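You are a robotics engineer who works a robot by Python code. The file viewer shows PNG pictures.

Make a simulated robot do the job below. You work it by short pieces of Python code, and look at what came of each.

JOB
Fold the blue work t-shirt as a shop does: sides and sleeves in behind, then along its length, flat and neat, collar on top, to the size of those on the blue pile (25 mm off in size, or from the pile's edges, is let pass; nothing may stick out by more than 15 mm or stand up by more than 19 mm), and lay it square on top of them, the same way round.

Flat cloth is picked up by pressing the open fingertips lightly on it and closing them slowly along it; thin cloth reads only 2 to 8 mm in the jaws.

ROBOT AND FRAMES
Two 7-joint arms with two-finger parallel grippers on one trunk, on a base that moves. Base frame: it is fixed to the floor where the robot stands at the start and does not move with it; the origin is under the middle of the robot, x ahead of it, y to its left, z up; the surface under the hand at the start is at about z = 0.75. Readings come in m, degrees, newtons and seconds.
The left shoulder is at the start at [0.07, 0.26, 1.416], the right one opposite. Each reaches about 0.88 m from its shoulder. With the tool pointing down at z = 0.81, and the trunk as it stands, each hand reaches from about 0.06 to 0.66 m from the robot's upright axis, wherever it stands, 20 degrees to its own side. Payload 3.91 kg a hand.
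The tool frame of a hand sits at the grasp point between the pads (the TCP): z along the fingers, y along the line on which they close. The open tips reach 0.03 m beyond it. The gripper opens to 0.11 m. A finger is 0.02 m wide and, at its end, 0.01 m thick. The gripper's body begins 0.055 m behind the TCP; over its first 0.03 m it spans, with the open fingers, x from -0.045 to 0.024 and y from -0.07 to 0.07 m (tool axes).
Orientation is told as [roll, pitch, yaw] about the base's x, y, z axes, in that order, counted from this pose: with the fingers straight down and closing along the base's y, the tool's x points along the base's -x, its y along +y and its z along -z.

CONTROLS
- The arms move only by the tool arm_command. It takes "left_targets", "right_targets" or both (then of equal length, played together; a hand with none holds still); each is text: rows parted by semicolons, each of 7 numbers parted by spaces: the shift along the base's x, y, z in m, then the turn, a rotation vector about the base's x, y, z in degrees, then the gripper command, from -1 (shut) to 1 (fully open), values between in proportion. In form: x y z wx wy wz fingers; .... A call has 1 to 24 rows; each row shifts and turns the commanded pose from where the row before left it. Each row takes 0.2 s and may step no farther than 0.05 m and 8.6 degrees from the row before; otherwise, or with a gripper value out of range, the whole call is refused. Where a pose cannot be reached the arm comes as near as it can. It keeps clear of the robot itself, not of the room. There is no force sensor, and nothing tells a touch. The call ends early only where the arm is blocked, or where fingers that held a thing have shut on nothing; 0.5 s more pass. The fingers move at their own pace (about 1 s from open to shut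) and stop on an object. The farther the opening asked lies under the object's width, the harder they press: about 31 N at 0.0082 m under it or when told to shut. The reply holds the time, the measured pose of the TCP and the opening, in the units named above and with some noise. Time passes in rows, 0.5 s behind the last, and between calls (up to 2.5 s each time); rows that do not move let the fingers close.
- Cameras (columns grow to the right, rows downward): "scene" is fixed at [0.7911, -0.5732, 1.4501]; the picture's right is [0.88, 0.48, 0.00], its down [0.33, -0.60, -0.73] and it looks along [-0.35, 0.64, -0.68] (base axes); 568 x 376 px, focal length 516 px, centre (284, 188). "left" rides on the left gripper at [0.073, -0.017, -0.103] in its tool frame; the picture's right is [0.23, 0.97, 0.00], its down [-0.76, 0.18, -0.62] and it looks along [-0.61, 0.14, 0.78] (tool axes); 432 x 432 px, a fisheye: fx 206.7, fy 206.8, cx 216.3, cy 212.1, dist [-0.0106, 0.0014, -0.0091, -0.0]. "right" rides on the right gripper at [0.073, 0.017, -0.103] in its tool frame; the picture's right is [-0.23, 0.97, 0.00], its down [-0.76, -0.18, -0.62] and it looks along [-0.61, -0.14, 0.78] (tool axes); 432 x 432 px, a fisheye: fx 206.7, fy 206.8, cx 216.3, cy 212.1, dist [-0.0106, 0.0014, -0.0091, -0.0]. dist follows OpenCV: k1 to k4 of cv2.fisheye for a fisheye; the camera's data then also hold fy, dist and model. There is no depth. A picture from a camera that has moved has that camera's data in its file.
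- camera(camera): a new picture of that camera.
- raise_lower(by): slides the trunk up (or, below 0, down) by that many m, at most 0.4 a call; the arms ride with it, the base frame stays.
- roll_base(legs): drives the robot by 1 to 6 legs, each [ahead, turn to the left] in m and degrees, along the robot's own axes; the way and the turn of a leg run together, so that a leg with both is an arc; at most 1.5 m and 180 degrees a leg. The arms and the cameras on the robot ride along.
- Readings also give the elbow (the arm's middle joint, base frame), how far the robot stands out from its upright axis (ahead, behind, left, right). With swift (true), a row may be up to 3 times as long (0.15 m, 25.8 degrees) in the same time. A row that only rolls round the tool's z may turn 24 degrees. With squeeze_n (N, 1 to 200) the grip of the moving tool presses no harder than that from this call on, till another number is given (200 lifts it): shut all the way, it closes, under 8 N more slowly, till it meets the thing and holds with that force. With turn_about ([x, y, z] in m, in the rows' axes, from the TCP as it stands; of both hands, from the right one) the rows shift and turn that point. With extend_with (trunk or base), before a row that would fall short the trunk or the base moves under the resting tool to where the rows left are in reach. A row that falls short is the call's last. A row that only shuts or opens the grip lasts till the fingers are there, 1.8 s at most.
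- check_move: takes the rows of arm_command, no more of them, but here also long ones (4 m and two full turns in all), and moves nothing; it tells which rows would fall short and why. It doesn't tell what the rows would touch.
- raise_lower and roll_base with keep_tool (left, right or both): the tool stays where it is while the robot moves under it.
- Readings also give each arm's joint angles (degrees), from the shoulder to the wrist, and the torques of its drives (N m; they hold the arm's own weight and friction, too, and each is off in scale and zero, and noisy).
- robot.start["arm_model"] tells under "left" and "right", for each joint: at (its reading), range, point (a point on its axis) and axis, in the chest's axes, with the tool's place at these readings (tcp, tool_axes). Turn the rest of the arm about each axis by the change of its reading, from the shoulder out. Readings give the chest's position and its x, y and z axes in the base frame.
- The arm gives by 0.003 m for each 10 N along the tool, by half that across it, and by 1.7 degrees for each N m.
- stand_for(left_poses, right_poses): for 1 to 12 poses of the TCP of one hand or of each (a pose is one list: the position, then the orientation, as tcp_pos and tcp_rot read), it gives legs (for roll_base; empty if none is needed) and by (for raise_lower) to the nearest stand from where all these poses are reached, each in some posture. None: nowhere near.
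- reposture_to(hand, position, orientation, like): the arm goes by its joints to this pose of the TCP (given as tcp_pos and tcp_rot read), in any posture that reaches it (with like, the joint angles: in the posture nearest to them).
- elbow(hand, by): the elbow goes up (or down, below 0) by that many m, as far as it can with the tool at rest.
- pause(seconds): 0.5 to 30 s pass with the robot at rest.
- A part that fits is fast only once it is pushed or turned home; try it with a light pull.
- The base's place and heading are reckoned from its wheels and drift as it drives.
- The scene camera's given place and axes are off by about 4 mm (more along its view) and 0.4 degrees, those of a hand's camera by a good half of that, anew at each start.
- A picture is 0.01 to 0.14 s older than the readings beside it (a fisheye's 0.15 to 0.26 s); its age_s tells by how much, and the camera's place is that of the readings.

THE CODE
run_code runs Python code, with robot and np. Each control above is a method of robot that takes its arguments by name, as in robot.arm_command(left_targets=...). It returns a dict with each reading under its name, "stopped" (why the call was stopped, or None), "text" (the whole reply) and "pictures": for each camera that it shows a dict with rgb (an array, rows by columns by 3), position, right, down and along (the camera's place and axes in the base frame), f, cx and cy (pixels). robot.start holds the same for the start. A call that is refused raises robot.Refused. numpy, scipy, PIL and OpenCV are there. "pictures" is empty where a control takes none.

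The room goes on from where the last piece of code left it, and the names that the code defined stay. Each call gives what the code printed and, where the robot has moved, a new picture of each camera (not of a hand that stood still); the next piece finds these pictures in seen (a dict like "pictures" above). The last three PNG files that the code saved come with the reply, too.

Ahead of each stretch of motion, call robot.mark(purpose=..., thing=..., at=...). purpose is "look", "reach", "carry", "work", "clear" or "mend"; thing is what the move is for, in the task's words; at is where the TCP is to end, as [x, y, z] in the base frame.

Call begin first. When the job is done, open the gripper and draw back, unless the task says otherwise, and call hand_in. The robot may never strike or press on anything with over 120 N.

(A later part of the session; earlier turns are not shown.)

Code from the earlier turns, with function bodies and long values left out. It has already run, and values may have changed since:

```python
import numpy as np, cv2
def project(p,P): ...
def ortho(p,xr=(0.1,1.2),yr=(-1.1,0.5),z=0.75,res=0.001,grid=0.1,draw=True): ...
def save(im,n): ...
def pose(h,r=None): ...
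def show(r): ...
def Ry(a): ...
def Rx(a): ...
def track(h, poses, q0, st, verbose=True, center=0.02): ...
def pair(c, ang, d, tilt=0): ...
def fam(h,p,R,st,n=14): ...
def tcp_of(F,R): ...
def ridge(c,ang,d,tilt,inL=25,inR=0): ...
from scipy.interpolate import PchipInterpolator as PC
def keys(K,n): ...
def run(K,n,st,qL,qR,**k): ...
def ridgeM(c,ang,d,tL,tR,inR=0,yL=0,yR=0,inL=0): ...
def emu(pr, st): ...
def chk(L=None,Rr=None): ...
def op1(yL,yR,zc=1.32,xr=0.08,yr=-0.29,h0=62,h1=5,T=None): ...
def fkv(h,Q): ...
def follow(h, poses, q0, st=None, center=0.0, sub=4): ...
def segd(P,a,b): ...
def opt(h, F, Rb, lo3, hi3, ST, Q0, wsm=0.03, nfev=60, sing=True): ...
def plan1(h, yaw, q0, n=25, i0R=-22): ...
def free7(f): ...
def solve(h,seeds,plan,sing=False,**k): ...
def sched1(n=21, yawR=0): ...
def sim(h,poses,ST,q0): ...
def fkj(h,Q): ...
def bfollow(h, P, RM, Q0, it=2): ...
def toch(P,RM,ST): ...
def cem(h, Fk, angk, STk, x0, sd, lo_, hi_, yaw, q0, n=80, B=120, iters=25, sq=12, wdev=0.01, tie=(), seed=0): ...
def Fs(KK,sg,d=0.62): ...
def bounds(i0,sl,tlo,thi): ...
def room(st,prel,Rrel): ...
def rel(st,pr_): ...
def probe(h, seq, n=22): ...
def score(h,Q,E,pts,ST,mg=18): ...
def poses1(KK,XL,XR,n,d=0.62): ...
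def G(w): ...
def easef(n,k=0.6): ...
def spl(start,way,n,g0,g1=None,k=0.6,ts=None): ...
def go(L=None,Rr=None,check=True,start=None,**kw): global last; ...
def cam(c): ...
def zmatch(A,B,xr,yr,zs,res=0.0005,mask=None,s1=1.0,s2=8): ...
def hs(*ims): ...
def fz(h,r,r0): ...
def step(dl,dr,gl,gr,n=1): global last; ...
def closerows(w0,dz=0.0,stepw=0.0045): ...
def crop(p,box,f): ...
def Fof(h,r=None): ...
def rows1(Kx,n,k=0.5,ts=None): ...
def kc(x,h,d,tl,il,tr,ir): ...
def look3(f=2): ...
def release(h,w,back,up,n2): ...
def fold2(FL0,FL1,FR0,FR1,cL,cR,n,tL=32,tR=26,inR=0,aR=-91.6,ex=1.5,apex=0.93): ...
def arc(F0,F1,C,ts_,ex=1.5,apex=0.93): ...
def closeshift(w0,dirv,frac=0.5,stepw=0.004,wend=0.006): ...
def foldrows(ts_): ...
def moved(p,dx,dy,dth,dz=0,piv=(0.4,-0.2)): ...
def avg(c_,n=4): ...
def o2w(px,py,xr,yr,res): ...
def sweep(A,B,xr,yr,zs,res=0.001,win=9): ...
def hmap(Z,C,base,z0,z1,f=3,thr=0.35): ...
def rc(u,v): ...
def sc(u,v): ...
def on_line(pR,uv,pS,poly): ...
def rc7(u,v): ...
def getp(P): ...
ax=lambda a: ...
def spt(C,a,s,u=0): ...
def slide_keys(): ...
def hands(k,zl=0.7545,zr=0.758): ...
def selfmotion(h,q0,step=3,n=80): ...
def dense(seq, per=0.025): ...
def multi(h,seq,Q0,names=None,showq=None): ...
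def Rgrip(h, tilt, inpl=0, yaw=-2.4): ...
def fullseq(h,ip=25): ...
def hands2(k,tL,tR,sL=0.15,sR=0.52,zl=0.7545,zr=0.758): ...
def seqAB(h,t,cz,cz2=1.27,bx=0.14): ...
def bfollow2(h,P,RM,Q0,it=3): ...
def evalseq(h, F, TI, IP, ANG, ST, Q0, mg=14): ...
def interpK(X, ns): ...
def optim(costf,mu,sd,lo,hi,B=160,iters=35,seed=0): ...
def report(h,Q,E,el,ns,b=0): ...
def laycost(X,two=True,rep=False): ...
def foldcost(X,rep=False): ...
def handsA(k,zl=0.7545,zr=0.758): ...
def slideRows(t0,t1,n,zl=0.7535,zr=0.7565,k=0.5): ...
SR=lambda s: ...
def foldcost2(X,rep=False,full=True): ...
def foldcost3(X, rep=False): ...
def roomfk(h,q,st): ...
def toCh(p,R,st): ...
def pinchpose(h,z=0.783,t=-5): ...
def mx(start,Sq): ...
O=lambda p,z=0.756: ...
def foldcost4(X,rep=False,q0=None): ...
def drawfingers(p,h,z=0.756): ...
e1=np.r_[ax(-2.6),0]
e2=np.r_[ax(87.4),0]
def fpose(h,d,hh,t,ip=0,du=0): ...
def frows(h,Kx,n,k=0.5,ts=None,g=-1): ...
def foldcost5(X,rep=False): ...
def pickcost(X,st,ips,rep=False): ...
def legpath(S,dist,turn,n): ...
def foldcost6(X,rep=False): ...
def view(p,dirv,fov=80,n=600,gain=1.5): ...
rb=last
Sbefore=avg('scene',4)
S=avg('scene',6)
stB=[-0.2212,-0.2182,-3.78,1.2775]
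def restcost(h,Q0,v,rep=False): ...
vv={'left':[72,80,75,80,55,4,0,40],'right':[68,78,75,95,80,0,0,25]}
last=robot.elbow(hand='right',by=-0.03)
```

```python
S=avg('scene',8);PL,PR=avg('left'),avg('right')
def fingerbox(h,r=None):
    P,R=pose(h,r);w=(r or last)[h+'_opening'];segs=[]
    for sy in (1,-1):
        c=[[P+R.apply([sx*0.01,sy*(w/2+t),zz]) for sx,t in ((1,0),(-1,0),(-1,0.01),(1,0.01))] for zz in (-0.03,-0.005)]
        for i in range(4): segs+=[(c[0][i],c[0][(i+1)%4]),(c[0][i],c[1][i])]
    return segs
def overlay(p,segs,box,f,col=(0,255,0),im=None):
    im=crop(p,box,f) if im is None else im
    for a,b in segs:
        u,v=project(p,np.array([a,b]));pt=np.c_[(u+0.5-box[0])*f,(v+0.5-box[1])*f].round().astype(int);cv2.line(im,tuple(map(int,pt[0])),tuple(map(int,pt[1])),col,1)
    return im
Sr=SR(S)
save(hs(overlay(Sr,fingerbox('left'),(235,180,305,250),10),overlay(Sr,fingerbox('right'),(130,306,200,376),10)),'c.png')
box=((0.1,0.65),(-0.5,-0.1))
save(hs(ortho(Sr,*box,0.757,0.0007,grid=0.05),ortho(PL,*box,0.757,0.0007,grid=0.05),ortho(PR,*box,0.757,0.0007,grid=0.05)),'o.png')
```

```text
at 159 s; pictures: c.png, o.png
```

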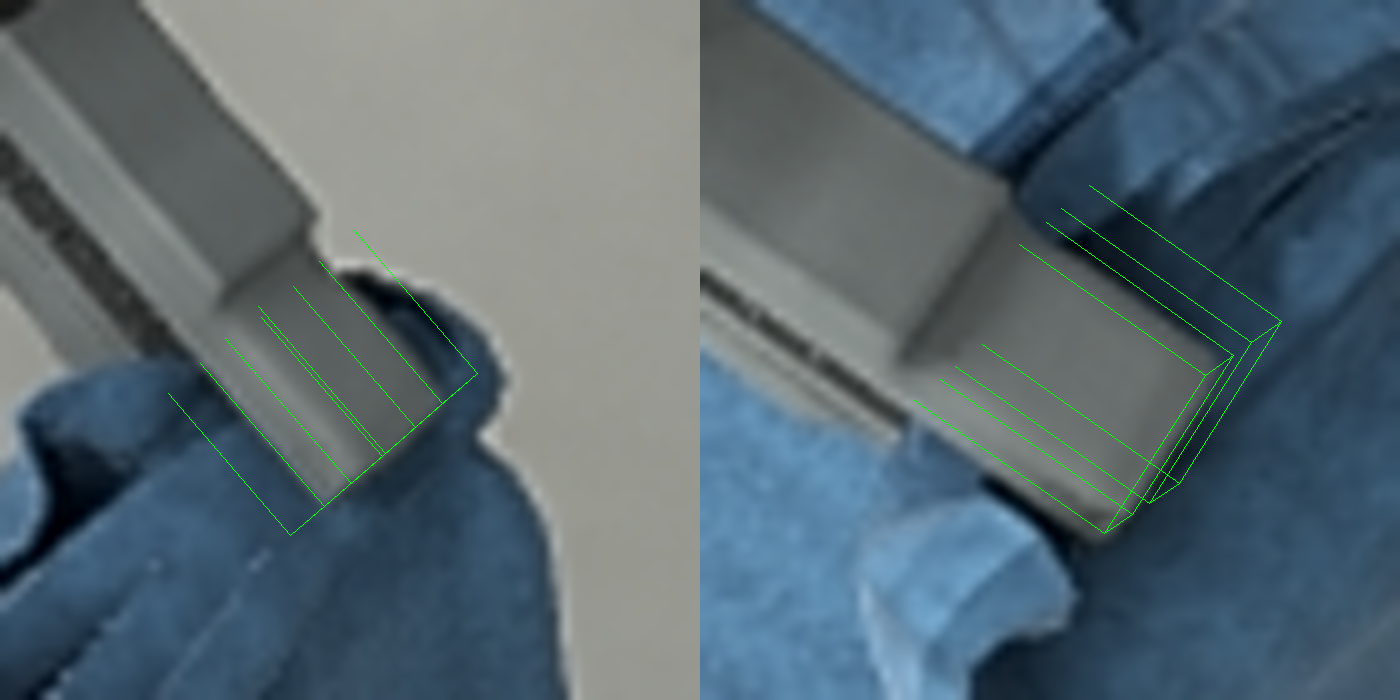

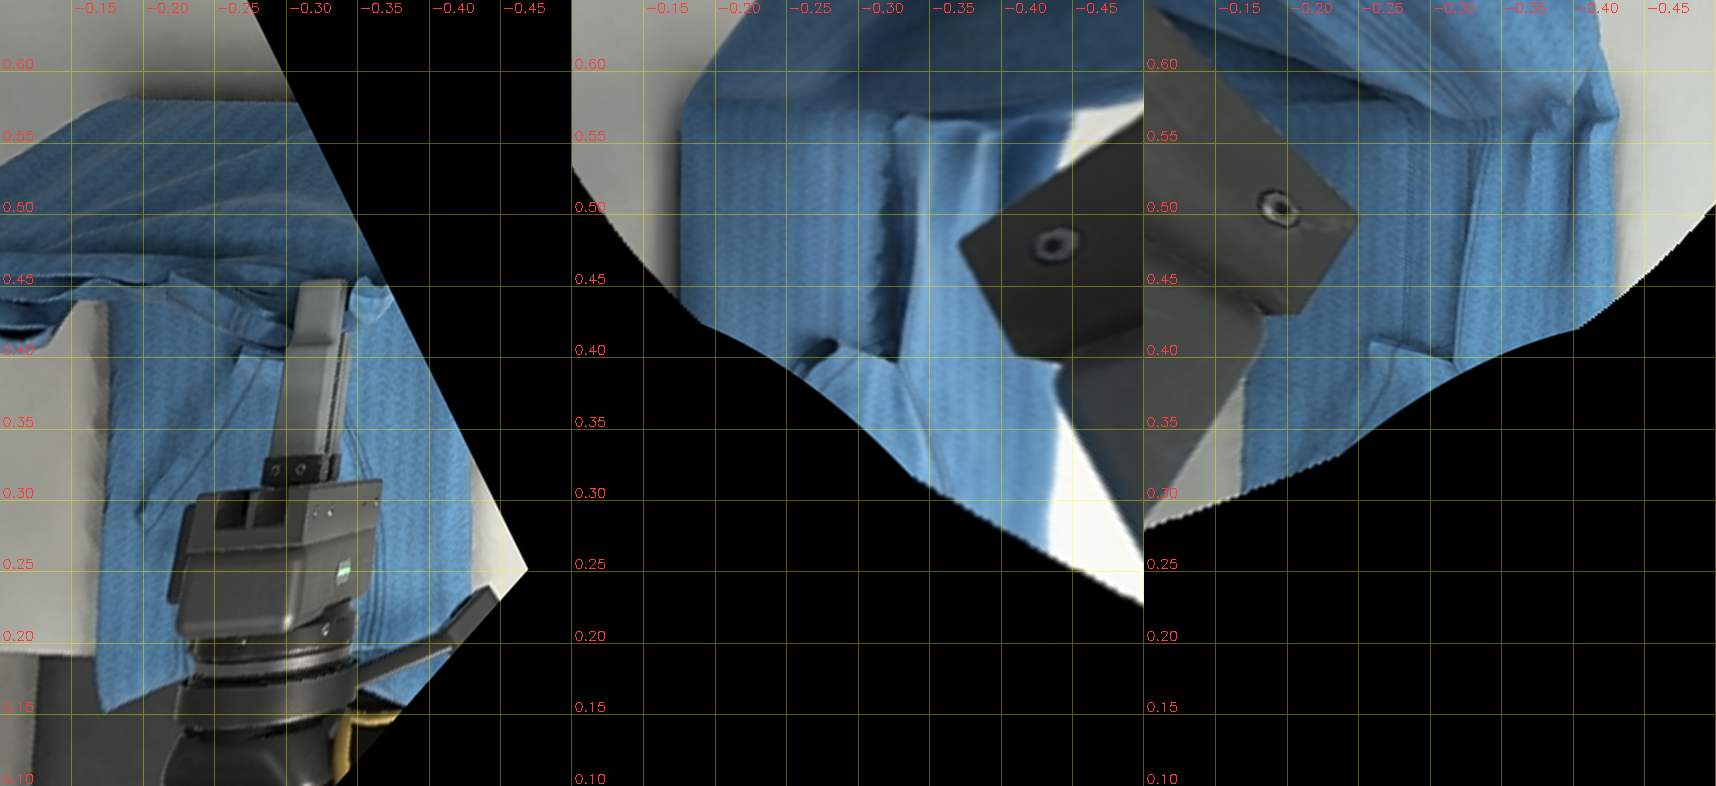

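```python
Fc={h:Fof(h) for h in ('left','right')};xm=(Fc['left'][0]+Fc['right'][0])/2;print(Fc,xm)
def fpose2(h,x,z,t,ip=0,du=0):
    R=Rgrip(h,t,ip,-2.6);F=Fc[h]+(x-xm)*e1/e1[0]+du*e2;F[2]=z;return (tcp_of(F,R),R)
def frows2(h,Kx,n,k=0.5,ts=None,g=-1):
    Kx=np.array(Kx,float)
    if ts is None: ts=np.r_[0,np.cumsum(np.hypot(*np.diff(Kx[:,:2],axis=0).T))]
    return [(*fpose2(h,*r),g) for r in PC(np.array(ts,float),Kx)(easef(n,k)*ts[-1])]
XZ=[(xm,0.951),(0.50,1.012),(0.462,1.052),(0.413,1.043),(0.335,0.965),(0.243,0.865),(0.201,0.815),(0.177,0.775)]
for TL,IL,IR in (([58,62,66,70,74,72,68,65],[9,10,12,12,10,7,4,3],[-5,-5,-5,-5,-5,-4,-3,-2]),([58,58,60,62,66,66,63,60],[9,9,9,9,8,6,4,3],[-5,-5,-5,-5,-5,-4,-3,-2]),([58,66,74,80,84,80,74,70],[9,9,9,9,8,6,4,3],[-5,-5,-5,-5,-5,-4,-3,-2])):
    print(TL)
    for h,I in (('left',IL),('right',IR)):
        Kx=[(x,z,t,i) for (x,z),t,i in zip(XZ,TL,I)];o=follow(h,[fpose2(h,*k) for k in Kx],last[h+'_joint angles'],stB)
        print(h,*[q[0].round().astype(int) for q in o[2::2]],o[-1][0].round().astype(int),max(q[1] for q in o))
```

```text
{'left': array([ 0.55142683, -0.19774292,  0.95020479]), 'right': array([ 0.54395237, -0.40262151,  0.95100888])} 0.5476895998386324
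[58, 62, 66, 70, 74, 72, 68, 65]
left [ 33   7 -38 106  18 -68 -72] [ 23  14 -71 116  70 -48 -96] [  4  12 -80 105  79 -29 -92] [  1  11 -81  99  78 -28 -86] 4.785540491139066e-07
right [ 30   9 -32 109  17 -70 -76] [ 16  21 -59 121  59 -48 -93] [ -3  23 -68 113  64 -28 -87] [ -5  22 -69 108  64 -26 -83] 9.645909280515777e-07
[58, 58, 60, 62, 66, 66, 63, 60]
left [ 37   7 -41 105  19 -78 -68] [  90    8 -146  120   37  -92   20] [  67    0 -146  113    0 -108   57] [  61   -1 -146  108   -2 -106   58] 1.8887940737770598e-05
right [ 32   6 -25 108   7 -77 -72] [ 35  25 -82 122  82 -64 -93] [ 12  26 -89 115  83 -40 -86] [ 10  25 -90 109  82 -39 -81] 1.5341517355224038e-06
[58, 66, 74, 80, 84, 80, 74, 70]
left [ 34   9 -51 105  40 -59 -81] [ 16  13 -67 112  64 -31 -94] [ -1  11 -74 102  71 -18 -89] [ -4  10 -74  97  71 -18 -85] 9.342624034163288e-09
right [ 27  10 -34 109  25 -58 -82] [  5  16 -45 117  43 -30 -91] [-14  17 -51 110  48 -15 -88] [-16  16 -51 106  49 -14 -86] 1.0994516046874937e-08
at 159 s; pictures: none, as the robot has not moved
```

```python
TL=[58,66,74,80,84,80,74,70];IP_={'left':[9,9,9,9,8,6,4,3],'right':[-5,-5,-5,-5,-5,-4,-3,-2]}
KX={h:[(x,z,t,i) for (x,z),t,i in zip(XZ,TL,IP_[h])] for h in IP_}
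L=frows2('left',KX['left'][:5],18);Rr=frows2('right',KX['right'][:5],18)
for h,Sq in (('left',L),('right',Rr)): print(follow(h,[x[:2] for x in Sq],last[h+'_joint angles'],stB)[-1][0].round())
r=go(L,Rr)
S=avg('scene',6);PL,PR=avg('left'),avg('right');Sr=SR(S)
box=((0.1,0.6),(-0.5,-0.1))
save(hs(ortho(Sr,*box,0.76,0.0007,grid=0.05),ortho(PL,*box,0.76,0.0007,grid=0.05),ortho(PR,*box,0.76,0.0007,grid=0.05)),'o.png');save(crop(S,(0,100,330,376),3),'s.png')
```

```text
[ 16.  12. -67. 112.  64. -31. -94.]
[  5.  16. -45. 117.  43. -30. -91.]
stopped None
  clock 163.0
  left_tcp_pos [0.3092, -0.1833, 0.968]
  left_tcp_rot [84.1, -0.5, -100.5]
  left_opening 0.0076
  left_elbow [-0.021, 0.079, 0.918]
  left_joint angles [15.0, 11.8, -65.1, 111.6, 62.3, -30.4, -95.5]
  right_tcp_pos [0.301, -0.3941, 0.9682]
  right_tcp_rot [-83.9, -0.8, 92.4]
  right_opening 0.0059
  right_elbow [-0.126, -0.561, 0.909]
  right_joint angles [4.0, 14.7, -43.9, 117.3, 41.1, -29.8, -91.8]
  chest position [-0.2211, -0.2182, 1.2776]
  robot x, y, heading [-0.2193, -0.2156, -3.6]
  stands out [0.56, 0.28, 0.38, 0.41]
   left off by mm [-0.2 -0.7 -0.1] deg 0.3
   right off by mm [-0.5  0.1  0.1] deg 0.3
at 164 s; pictures: scene, right, left, o.png, s.png
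```

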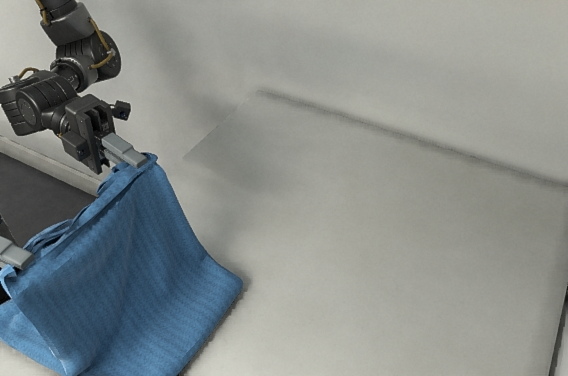

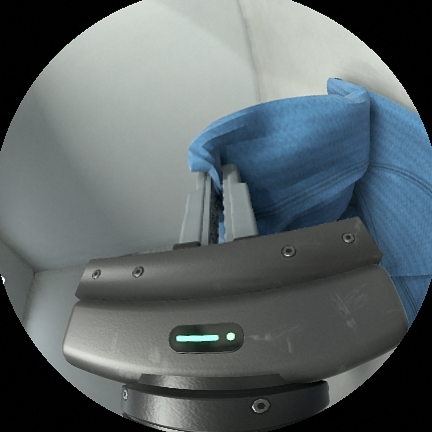

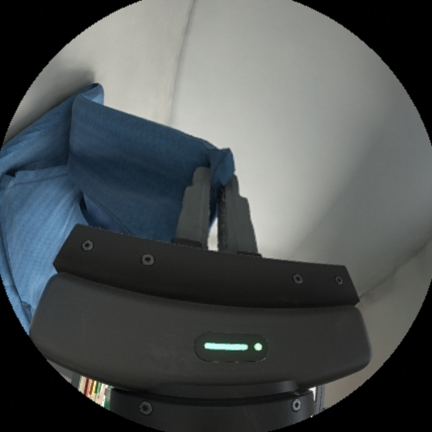

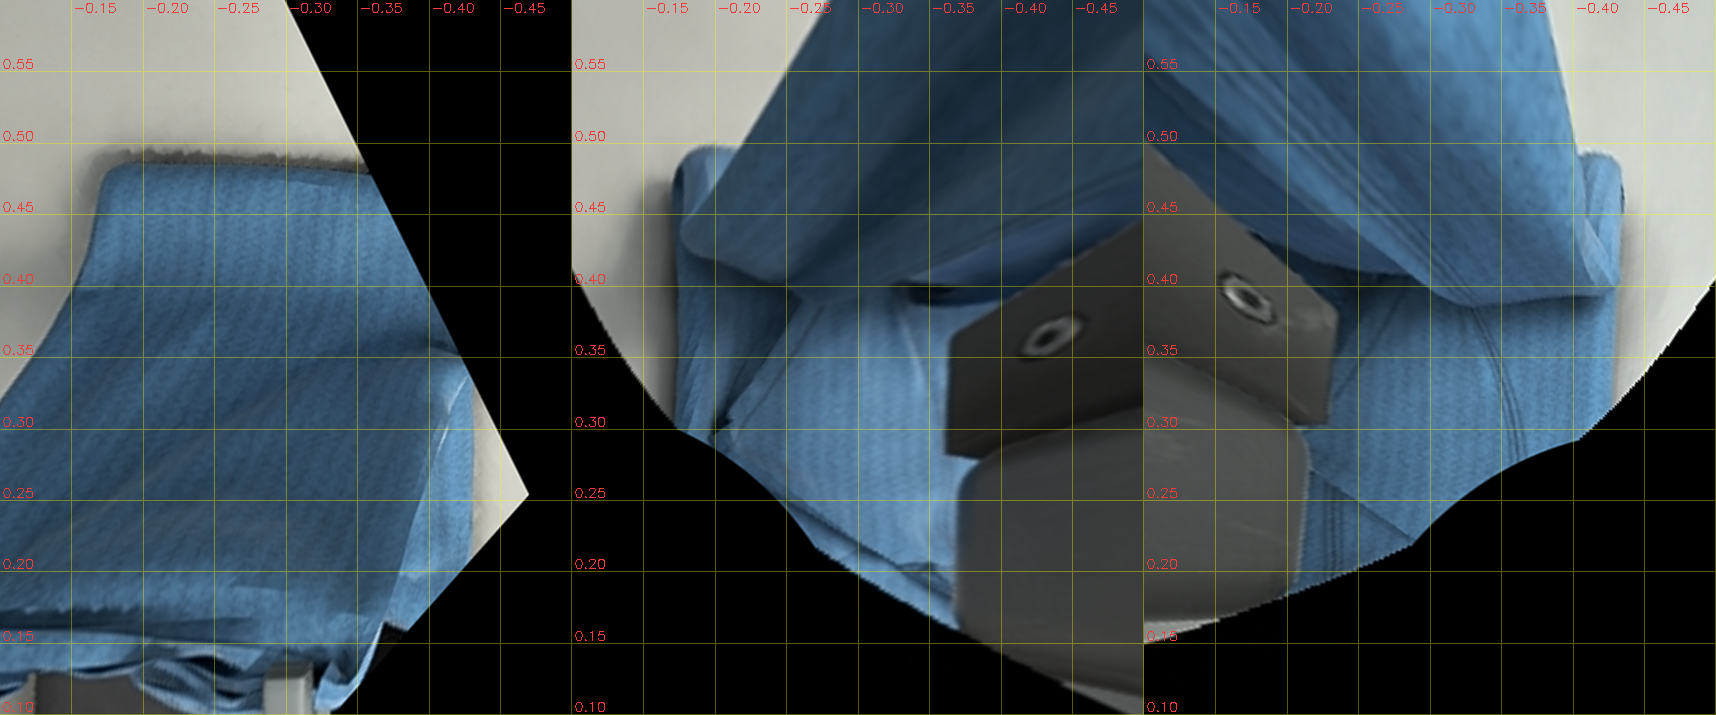

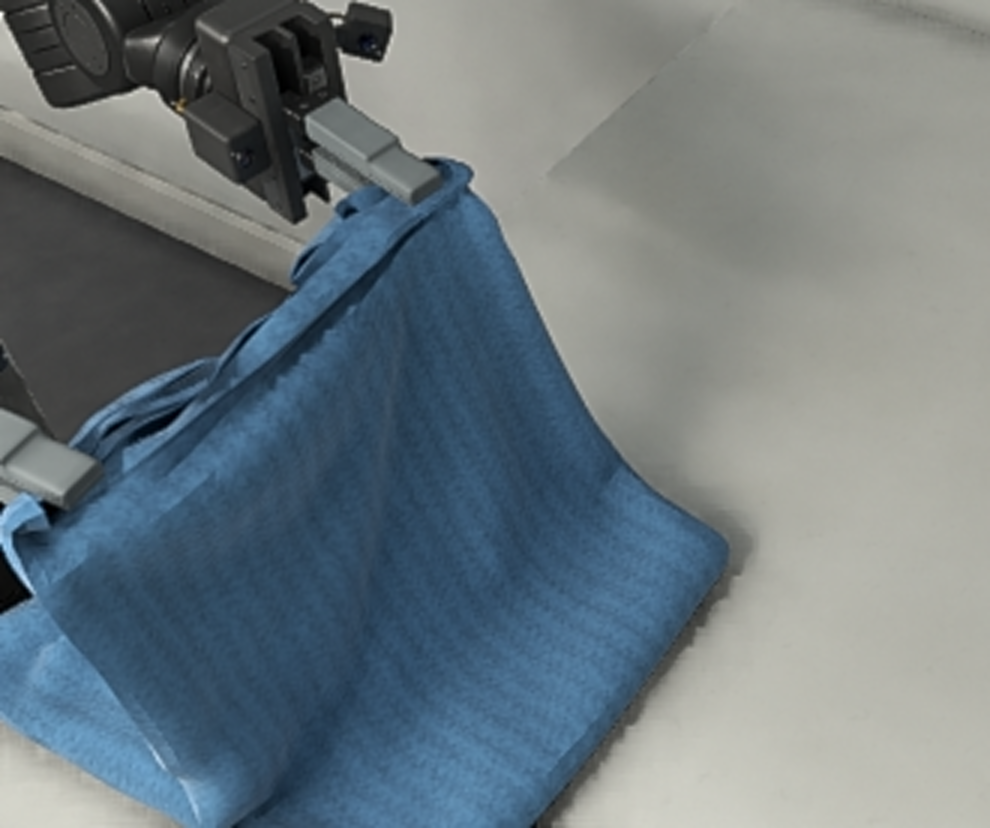

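```python
S_old=Sr;PL_old,PR_old=PL,PR
robot.mark(purpose='work',thing='blue work t-shirt',at=[0.33,-0.185,1.025])
def cur(h): k=KX[h][4];return k
L=frows2('left',[cur('left'),(0.358,1.022,84,8)],6);Rr=frows2('right',[cur('right'),(0.358,1.022,84,-5)],6)
r=go(L,Rr)
S=avg('scene',6);PL,PR=avg('left'),avg('right');Sr=SR(S)
save(hs(ortho(Sr,*box,0.76,0.0007,grid=0.05),ortho(PL,*box,0.76,0.0007,grid=0.05),ortho(PR,*box,0.76,0.0007,grid=0.05)),'o.png');save(crop(S,(0,100,330,376),3),'s.png')
```

```text
stopped None
  clock 165.1
  left_tcp_pos [0.3329, -0.1835, 1.0255]
  left_tcp_rot [83.9, -1.2, -100.5]
  left_opening 0.0076
  left_elbow [0.008, 0.061, 0.927]
  left_joint angles [19.5, 9.1, -60.9, 116.7, 63.0, -39.1, -102.3]
  right_tcp_pos [0.3252, -0.3957, 1.0251]
  right_tcp_rot [-84.0, -0.4, 92.4]
  right_opening 0.0059
  right_elbow [-0.086, -0.549, 0.913]
  right_joint angles [9.8, 12.3, -41.4, 121.6, 41.5, -39.8, -96.9]
  chest position [-0.2209, -0.2183, 1.2776]
  robot x, y, heading [-0.2193, -0.2156, -3.6]
  stands out [0.59, 0.28, 0.37, 0.4]
   left off by mm [0.5 0.1 0.4] deg 0.4
   right off by mm [ 0.7 -0.4 -0. ] deg 0.1
at 166 s; pictures: scene, right, left, o.png, s.png
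```

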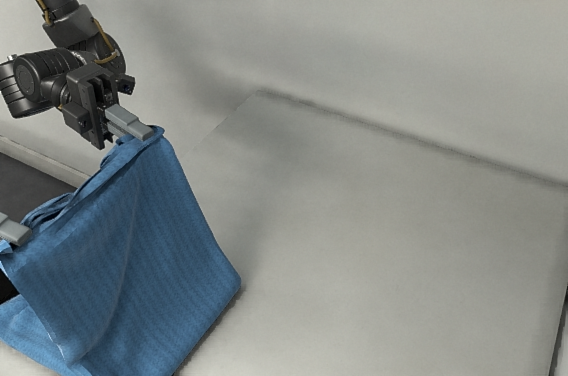

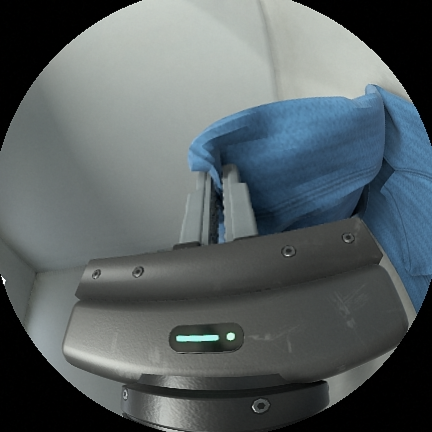

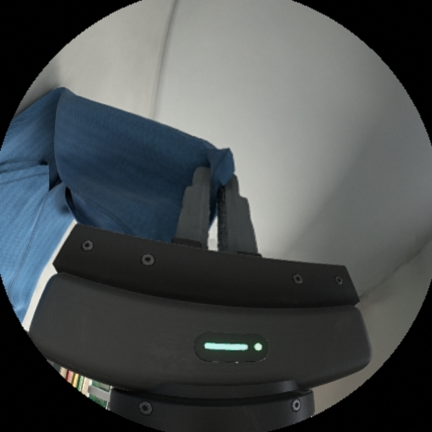

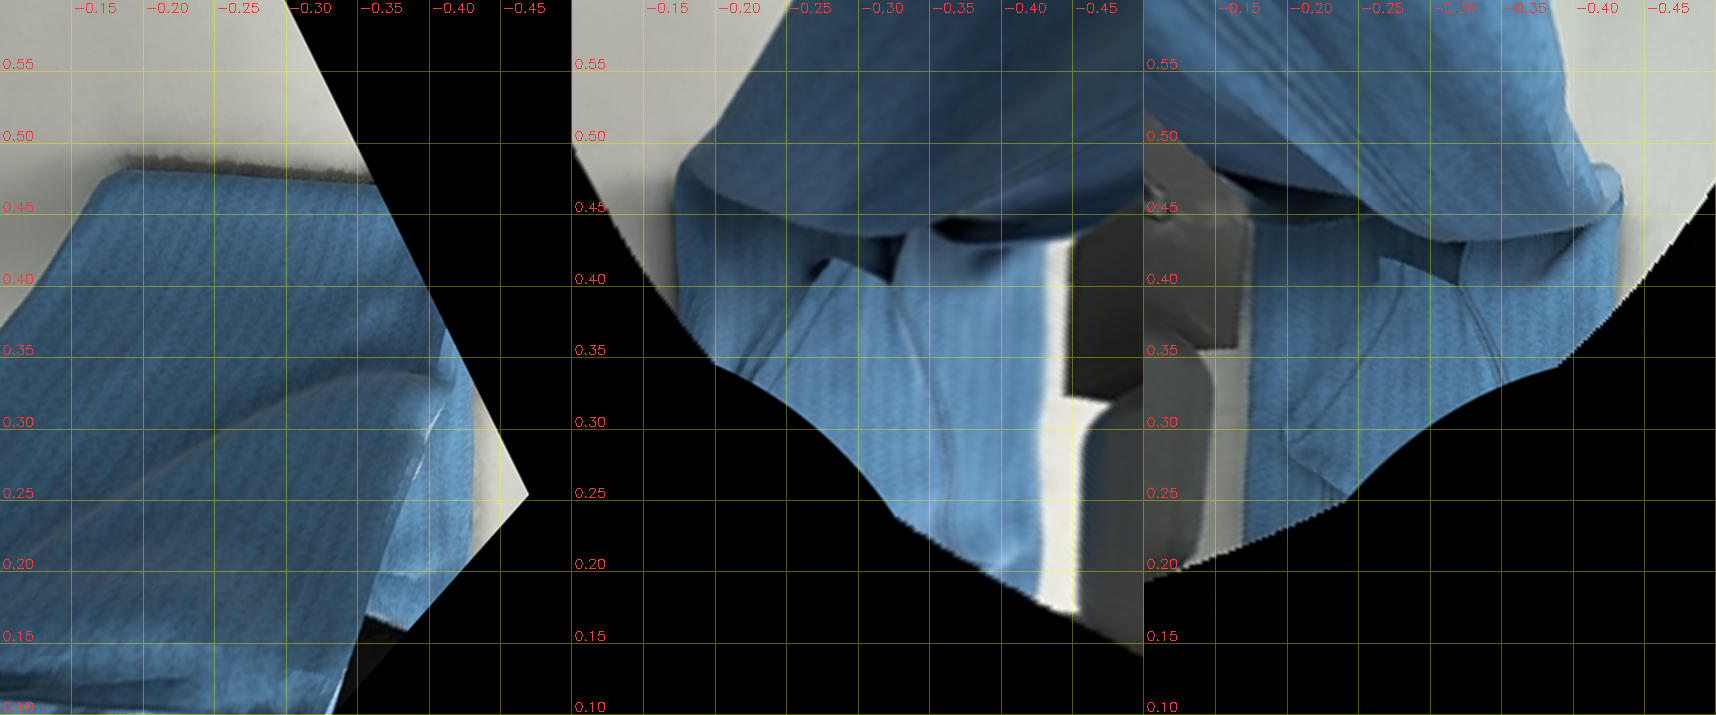

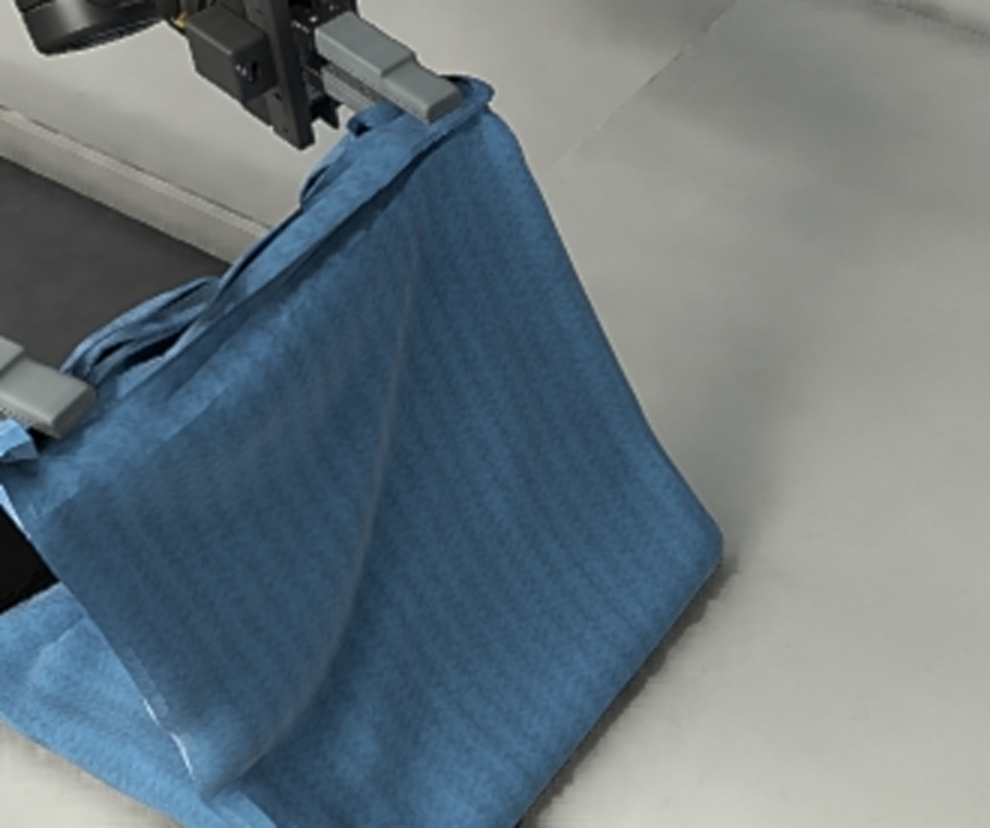

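```python
def kk(h,x,z,t,i): return (x,z,t,i if h=='left' else -i*0.7)
way=[(0.358,1.022,84,8),(0.350,1.031,84,8),(0.325,0.995,84,8),(0.283,0.925,82,7),(0.243,0.868,80,6)]
Kx={h:[kk(h,*w) for w in way] for h in ('left','right')};Kx['right'][0]=(0.358,1.022,84,-5)
ts=[0,0.035,0.08,0.16,0.23]
L=frows2('left',Kx['left'],14,ts=ts);Rr=frows2('right',Kx['right'],14,ts=ts)
print([round(Fz[0][2],3) for Fz in L])
r=go(L,Rr)
S=avg('scene',6);PL,PR=avg('left'),avg('right');Sr=SR(S)
save(hs(ortho(Sr,*box,0.76,0.0007,grid=0.05),ortho(PL,*box,0.76,0.0007,grid=0.05),ortho(PR,*box,0.76,0.0007,grid=0.05)),'o.png');save(crop(S,(0,100,330,376),3),'s.png')
```

```text
[np.float64(1.031), np.float64(1.034), np.float64(1.034), np.float64(1.023), np.float64(1.003), np.float64(0.986), np.float64(0.968), np.float64(0.95), np.float64(0.933), np.float64(0.917), np.float64(0.903), np.float64(0.891), np.float64(0.881), np.float64(0.873)]
stopped None
  clock 168.7
  left_tcp_pos [0.2171, -0.1797, 0.8737]
  left_tcp_rot [80.3, -1.0, -98.4]
  left_opening 0.0076
  left_elbow [-0.105, 0.085, 0.902]
  left_joint angles [2.4, 12.0, -70.9, 106.4, 67.4, -17.6, -92.0]
  right_tcp_pos [0.2084, -0.3898, 0.8729]
  right_tcp_rot [-80.5, -0.6, 91.4]
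  right_opening 0.0059
  right_elbow [-0.218, -0.565, 0.91]
  right_joint angles [-10.0, 16.5, -48.1, 113.4, 45.0, -15.0, -90.2]
  chest position [-0.2215, -0.2188, 1.2775]
  robot x, y, heading [-0.2193, -0.2156, -3.6]
  stands out [0.47, 0.28, 0.38, 0.42]
   left off by mm [-0.4 -0.3  0.5] deg 0.3
   right off by mm [-1.3 -0.2 -0.3] deg 0.5
at 169 s; pictures: scene, right, left, o.png, s.png
```

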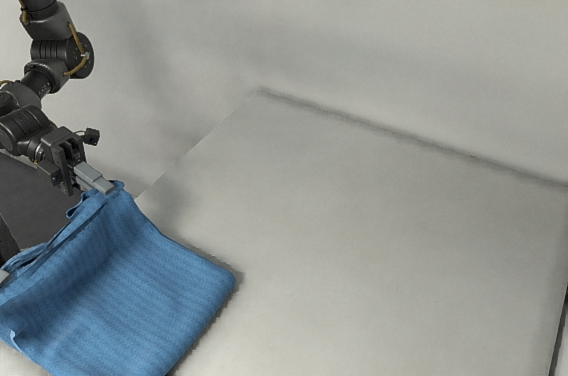

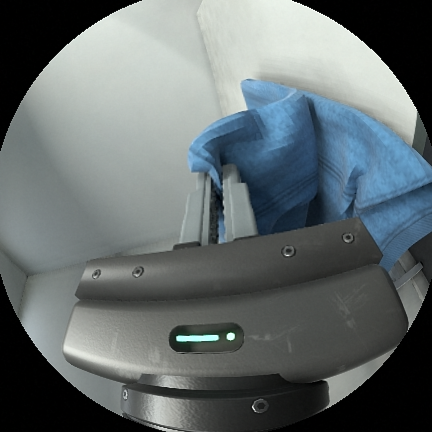

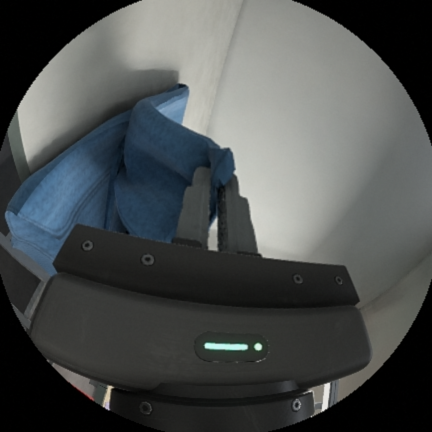

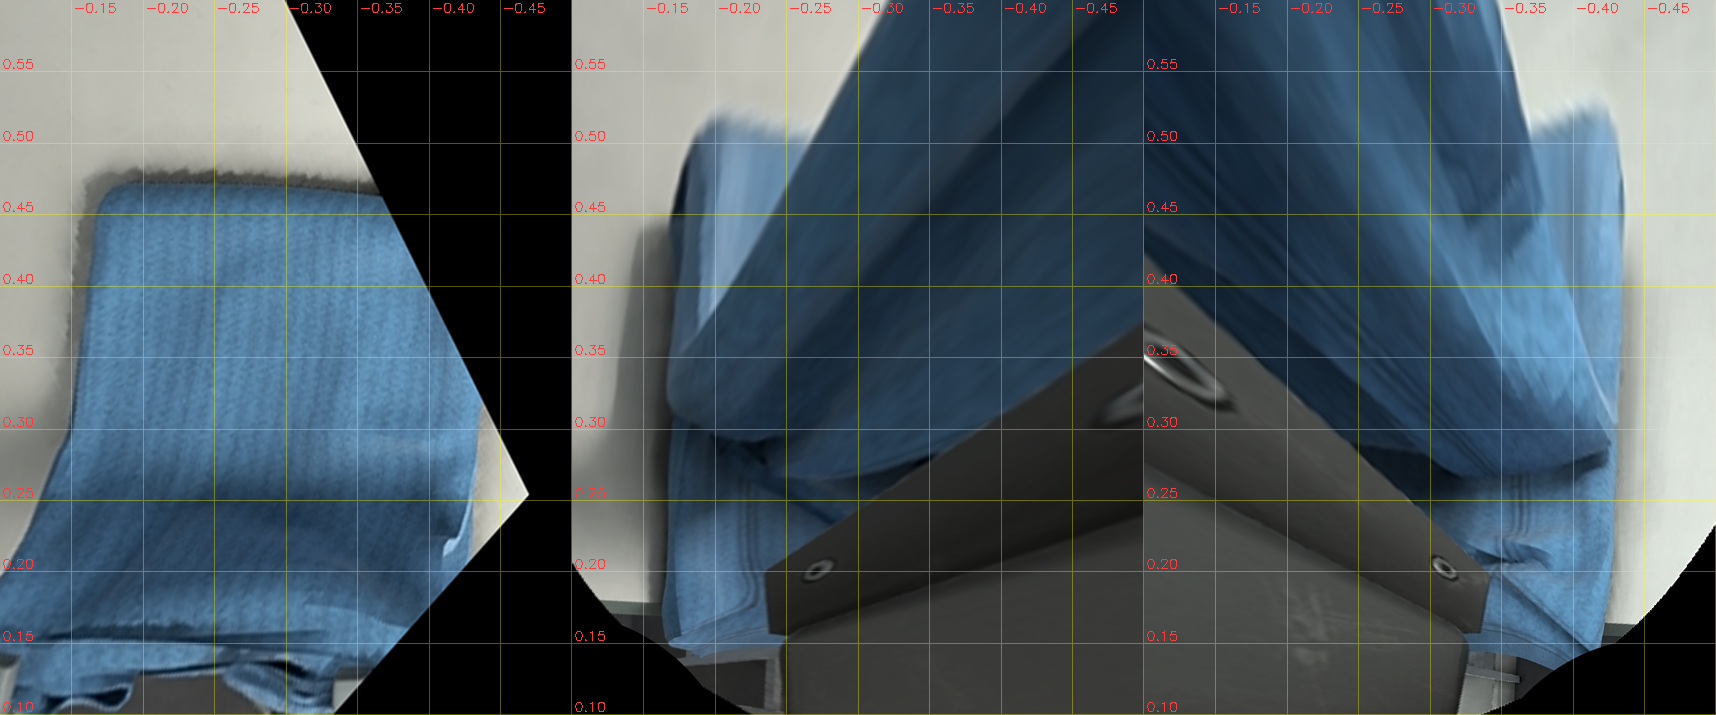

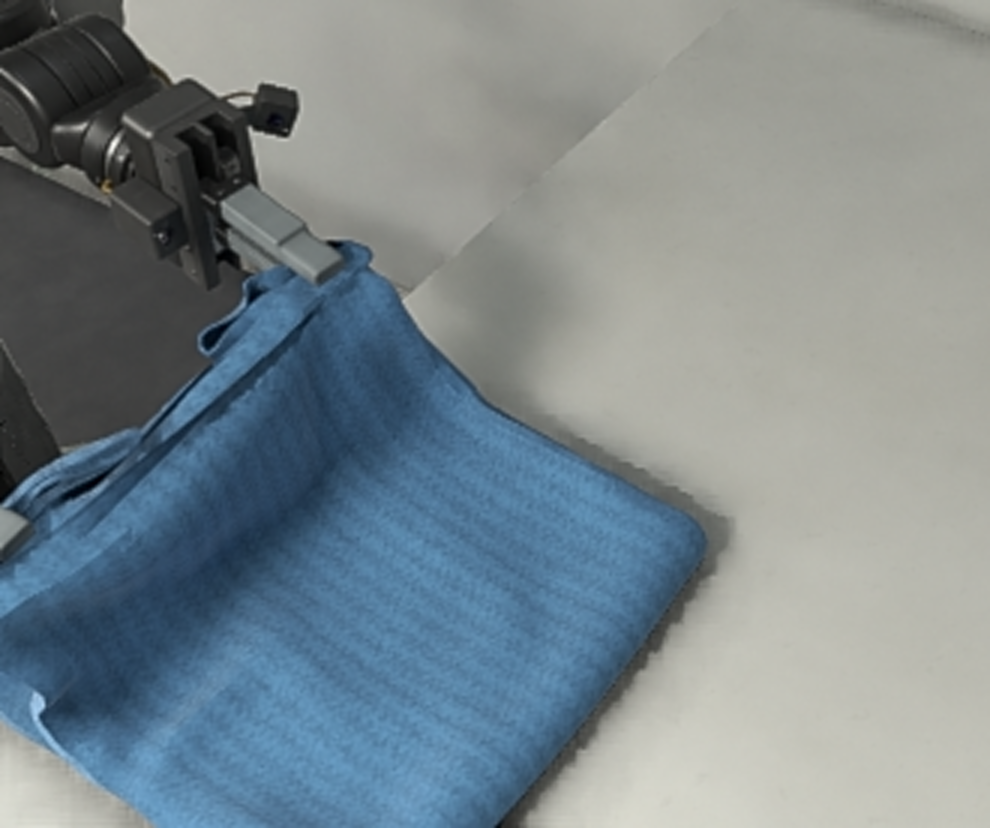

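```python
way=[(0.243,0.868,80,6),(0.203,0.818,77,4),(0.181,0.786,74,3),(0.177,0.775,73,3)]
Kx={h:[kk(h,*w) for w in way] for h in ('left','right')}
L=frows2('left',Kx['left'],10);Rr=frows2('right',Kx['right'],10)
r0=last;r=go(L,Rr)
print(Fof('left'),Fof('right'),fz('left',last,r0)[0],fz('right',last,r0)[0])
S=avg('scene',6);PL,PR=avg('left'),avg('right');Sr=SR(S)
save(ortho(Sr,(0.1,0.55),(-0.5,-0.1),0.765,0.0005,grid=0.05),'o.png');save(hs(crop(PL,(60,60,300,280),3),crop(PR,(130,60,370,280),3)),'h.png')
```

```text
stopped None
  clock 171.5
  left_tcp_pos [0.1526, -0.1781, 0.783]
  left_tcp_rot [72.8, -0.9, -95.6]
  left_opening 0.0076
  left_elbow [-0.156, 0.072, 0.9]
  left_joint angles [-5.1, 9.5, -72.3, 94.5, 69.2, -13.2, -83.9]
  right_tcp_pos [0.145, -0.3857, 0.7843]
  right_tcp_rot [-72.6, -0.5, 89.4]
  right_opening 0.0059
  right_elbow [-0.264, -0.551, 0.917]
  right_joint angles [-17.3, 14.9, -49.0, 104.1, 46.7, -9.2, -85.7]
  chest position [-0.2214, -0.2184, 1.2775]
  robot x, y, heading [-0.2193, -0.2156, -3.6]
  stands out [0.41, 0.28, 0.36, 0.41]
   left off by mm [ 0.4 -0.1 -0.8] deg 0.3
   right off by mm [ 0.4 -0.1  0.5] deg 0.4
[ 0.18110798 -0.18103524  0.77412985] [ 0.17362646 -0.38592149  0.77532912] 2.0107008707317315 4.6311440490014375
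at 172 s; pictures: scene, right, left, o.png, h.png
```

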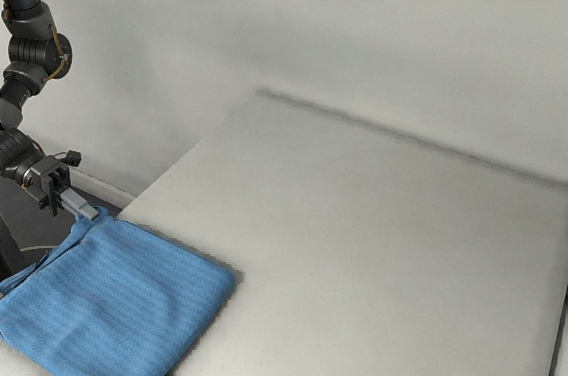

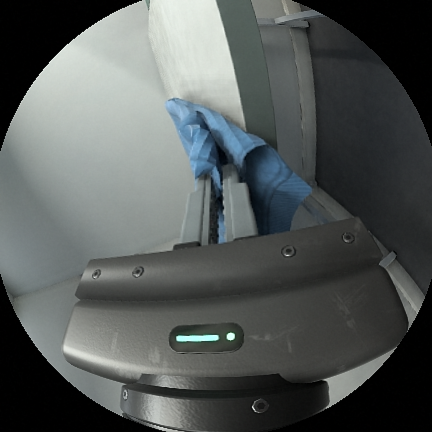

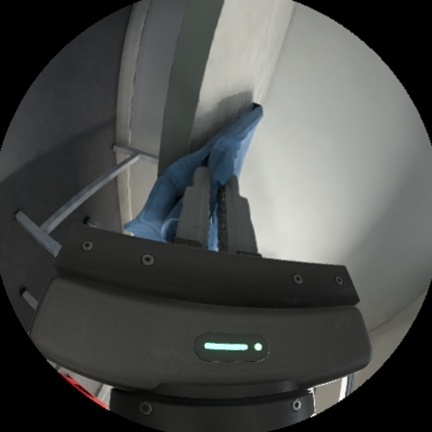

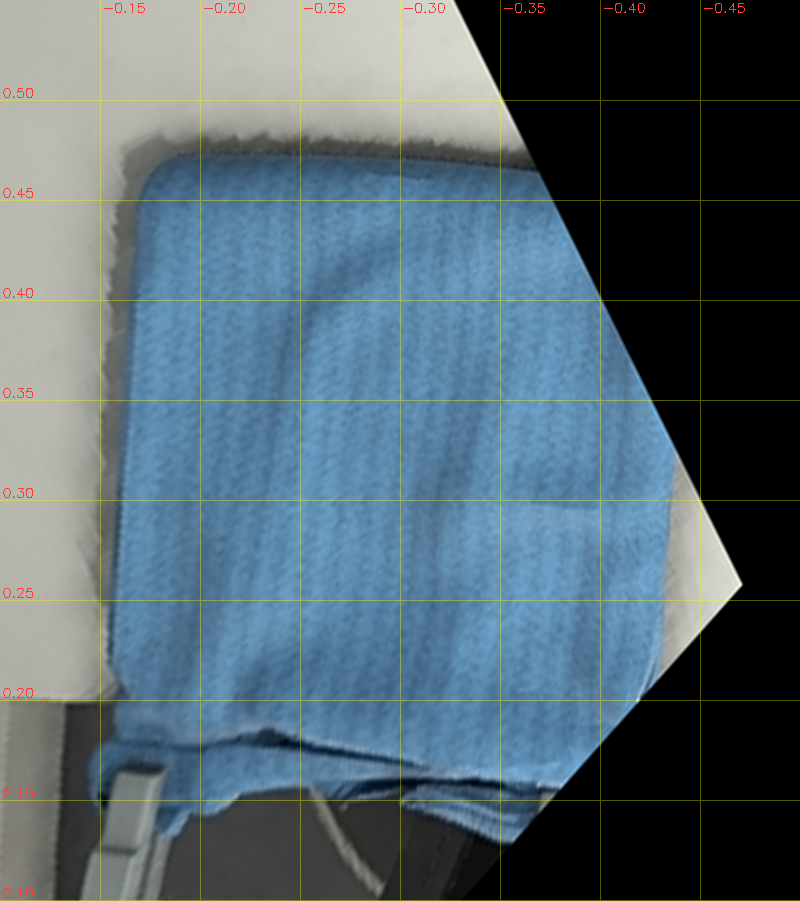

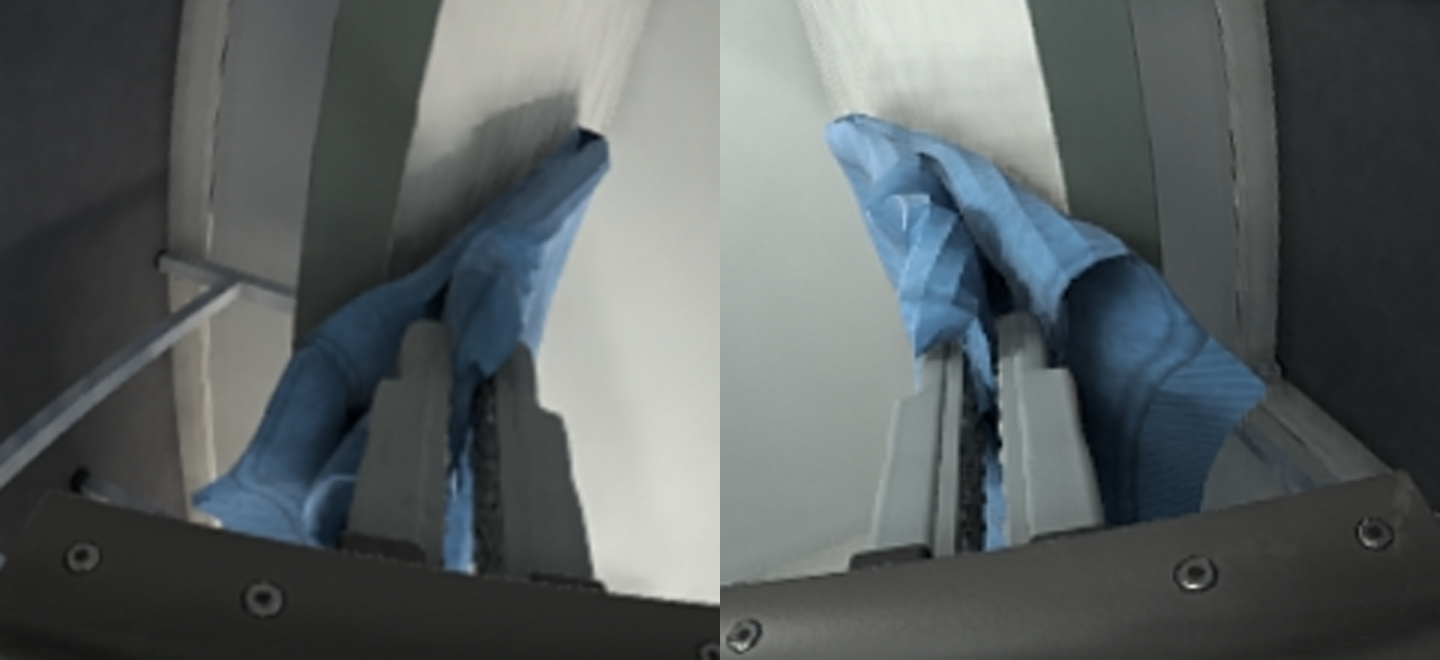

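```python
PLh,PRh=PL,PR
def gpose(h,F,t,ip):
    R=Rgrip(h,t,ip,-2.6);return (tcp_of(np.array(F,float),R),R)
GP={'left':gpose('left',[0.095,-0.125,0.752],90,36),'right':gpose('right',[0.088,-0.36,0.752],90,20)}
mv={}
for h in GP:
    p,R=pose(h);upv=R.apply([0,1,0]);upv=upv*np.sign(upv[2]);back=R.apply([0,0,1]);w=last[h+'_opening']
    a=[(p+upv*0.004,R,G(0.016)),(p+upv*0.007,R,G(0.022)),(p+upv*0.007,R,G(0.022))]
    p1=p+upv*0.007
    b=[(p1+back*d,R,G(0.022)) for d in (0.006,0.016,0.03,0.045)]
    c=spl((p1+back*0.045,R),[(np.array([0.085,(p[1]+GP[h][0][1])/2,0.785]),Rgrip(h,82,(20 if h=='left' else 8),-2.6)),GP[h]],9,G(0.03),G(0.09),k=0.3)
    mv[h]=a+b+c;print(mx((p,R),mv[h]))
    o=sim(h,[x[:2] for x in mv[h][6::3]],stB,last[h+'_joint angles'])
```

```text
(np.float64(0.015), np.float64(4.7))
l [ 0.11 -0.17  0.8 ] -3 [ -9  11 -75 101  73 -11 -90] err 0 margin 11 el [-0.19  0.08  0.9 ] rel [ 0.02  0.3  -0.37]
l [ 0.09 -0.16  0.79] -3 [ -9  20 -79 101  67  -3 -80] err 0 margin 17 el [-0.18  0.14  0.91] rel [ 0.02  0.36 -0.36]
l [ 0.08 -0.13  0.78] -3 [ -6  28 -83  95  61  10 -69] err 0 margin 23 el [-0.16  0.19  0.93] rel [ 0.04  0.41 -0.35]
l [ 0.07 -0.11  0.75] -3 [ -4  32 -85  86  57  23 -61] err 0 margin 27 el [-0.14  0.21  0.94] rel [ 0.05  0.44 -0.34]
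(np.float64(0.015), np.float64(3.6))
r [ 0.1  -0.39  0.8 ] -3 [-23  17 -51 111  49  -8 -90] err 0 margin 33 el [-0.3  -0.56  0.93] rel [-0.05 -0.34 -0.35]
r [ 0.09 -0.37  0.79] -3 [-24  10 -51 102  55   5 -89] err 0 margin 29 el [-0.31 -0.51  0.93] rel [-0.07 -0.3  -0.35]
r [ 0.08 -0.36  0.77] -3 [-24   0 -49  87  62  21 -83] err 0 margin 22 el [-0.31 -0.45  0.92] rel [-0.07 -0.24 -0.35]
r [ 0.06 -0.35  0.75] -3 [-24 -10 -42  70  68  35 -72] err 0 margin 13 el [-0.29 -0.39  0.93] rel [-0.06 -0.17 -0.35]
at 172 s; pictures: none, as the robot has not moved
```

```python
robot.mark(purpose='clear',thing='blue work t-shirt',at=[float(v) for v in GP['left'][0]])
r=go(mv['left'],mv['right'])
S=avg('scene',6);PL,PR=avg('left'),avg('right');Sr=SR(S)
save(crop(S,(0,180,260,376),5),'s.png');save(hs(crop(PL,(60,40,330,280),3),crop(PR,(100,40,370,280),3)),'h.png')
```

```text
stopped None
  clock 176.0
  left_tcp_pos [0.0714, -0.1054, 0.7519]
  left_tcp_rot [90.1, 0.1, -128.8]
  left_opening 0.0898
  left_elbow [-0.155, 0.214, 0.943]
  left_joint angles [-6.5, 32.2, -79.1, 86.5, 52.2, 24.8, -62.8]
  right_tcp_pos [0.0605, -0.3474, 0.752]
  right_tcp_rot [-90.0, -0.1, 67.4]
  right_opening 0.0901
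  right_elbow [-0.255, -0.407, 0.916]
  right_joint angles [-16.8, -6.7, -57.3, 63.4, 84.9, 22.8, -63.0]
  chest position [-0.2212, -0.2177, 1.2777]
  robot x, y, heading [-0.2193, -0.2156, -3.6]
  stands out [0.32, 0.28, 0.51, 0.32]
   left off by mm [-0.2  0.9 -0.1] deg 0.2
   right off by mm [ 0.2  1.1 -0. ] deg 0.1
at 176 s; pictures: scene, right, left, s.png, h.png
```

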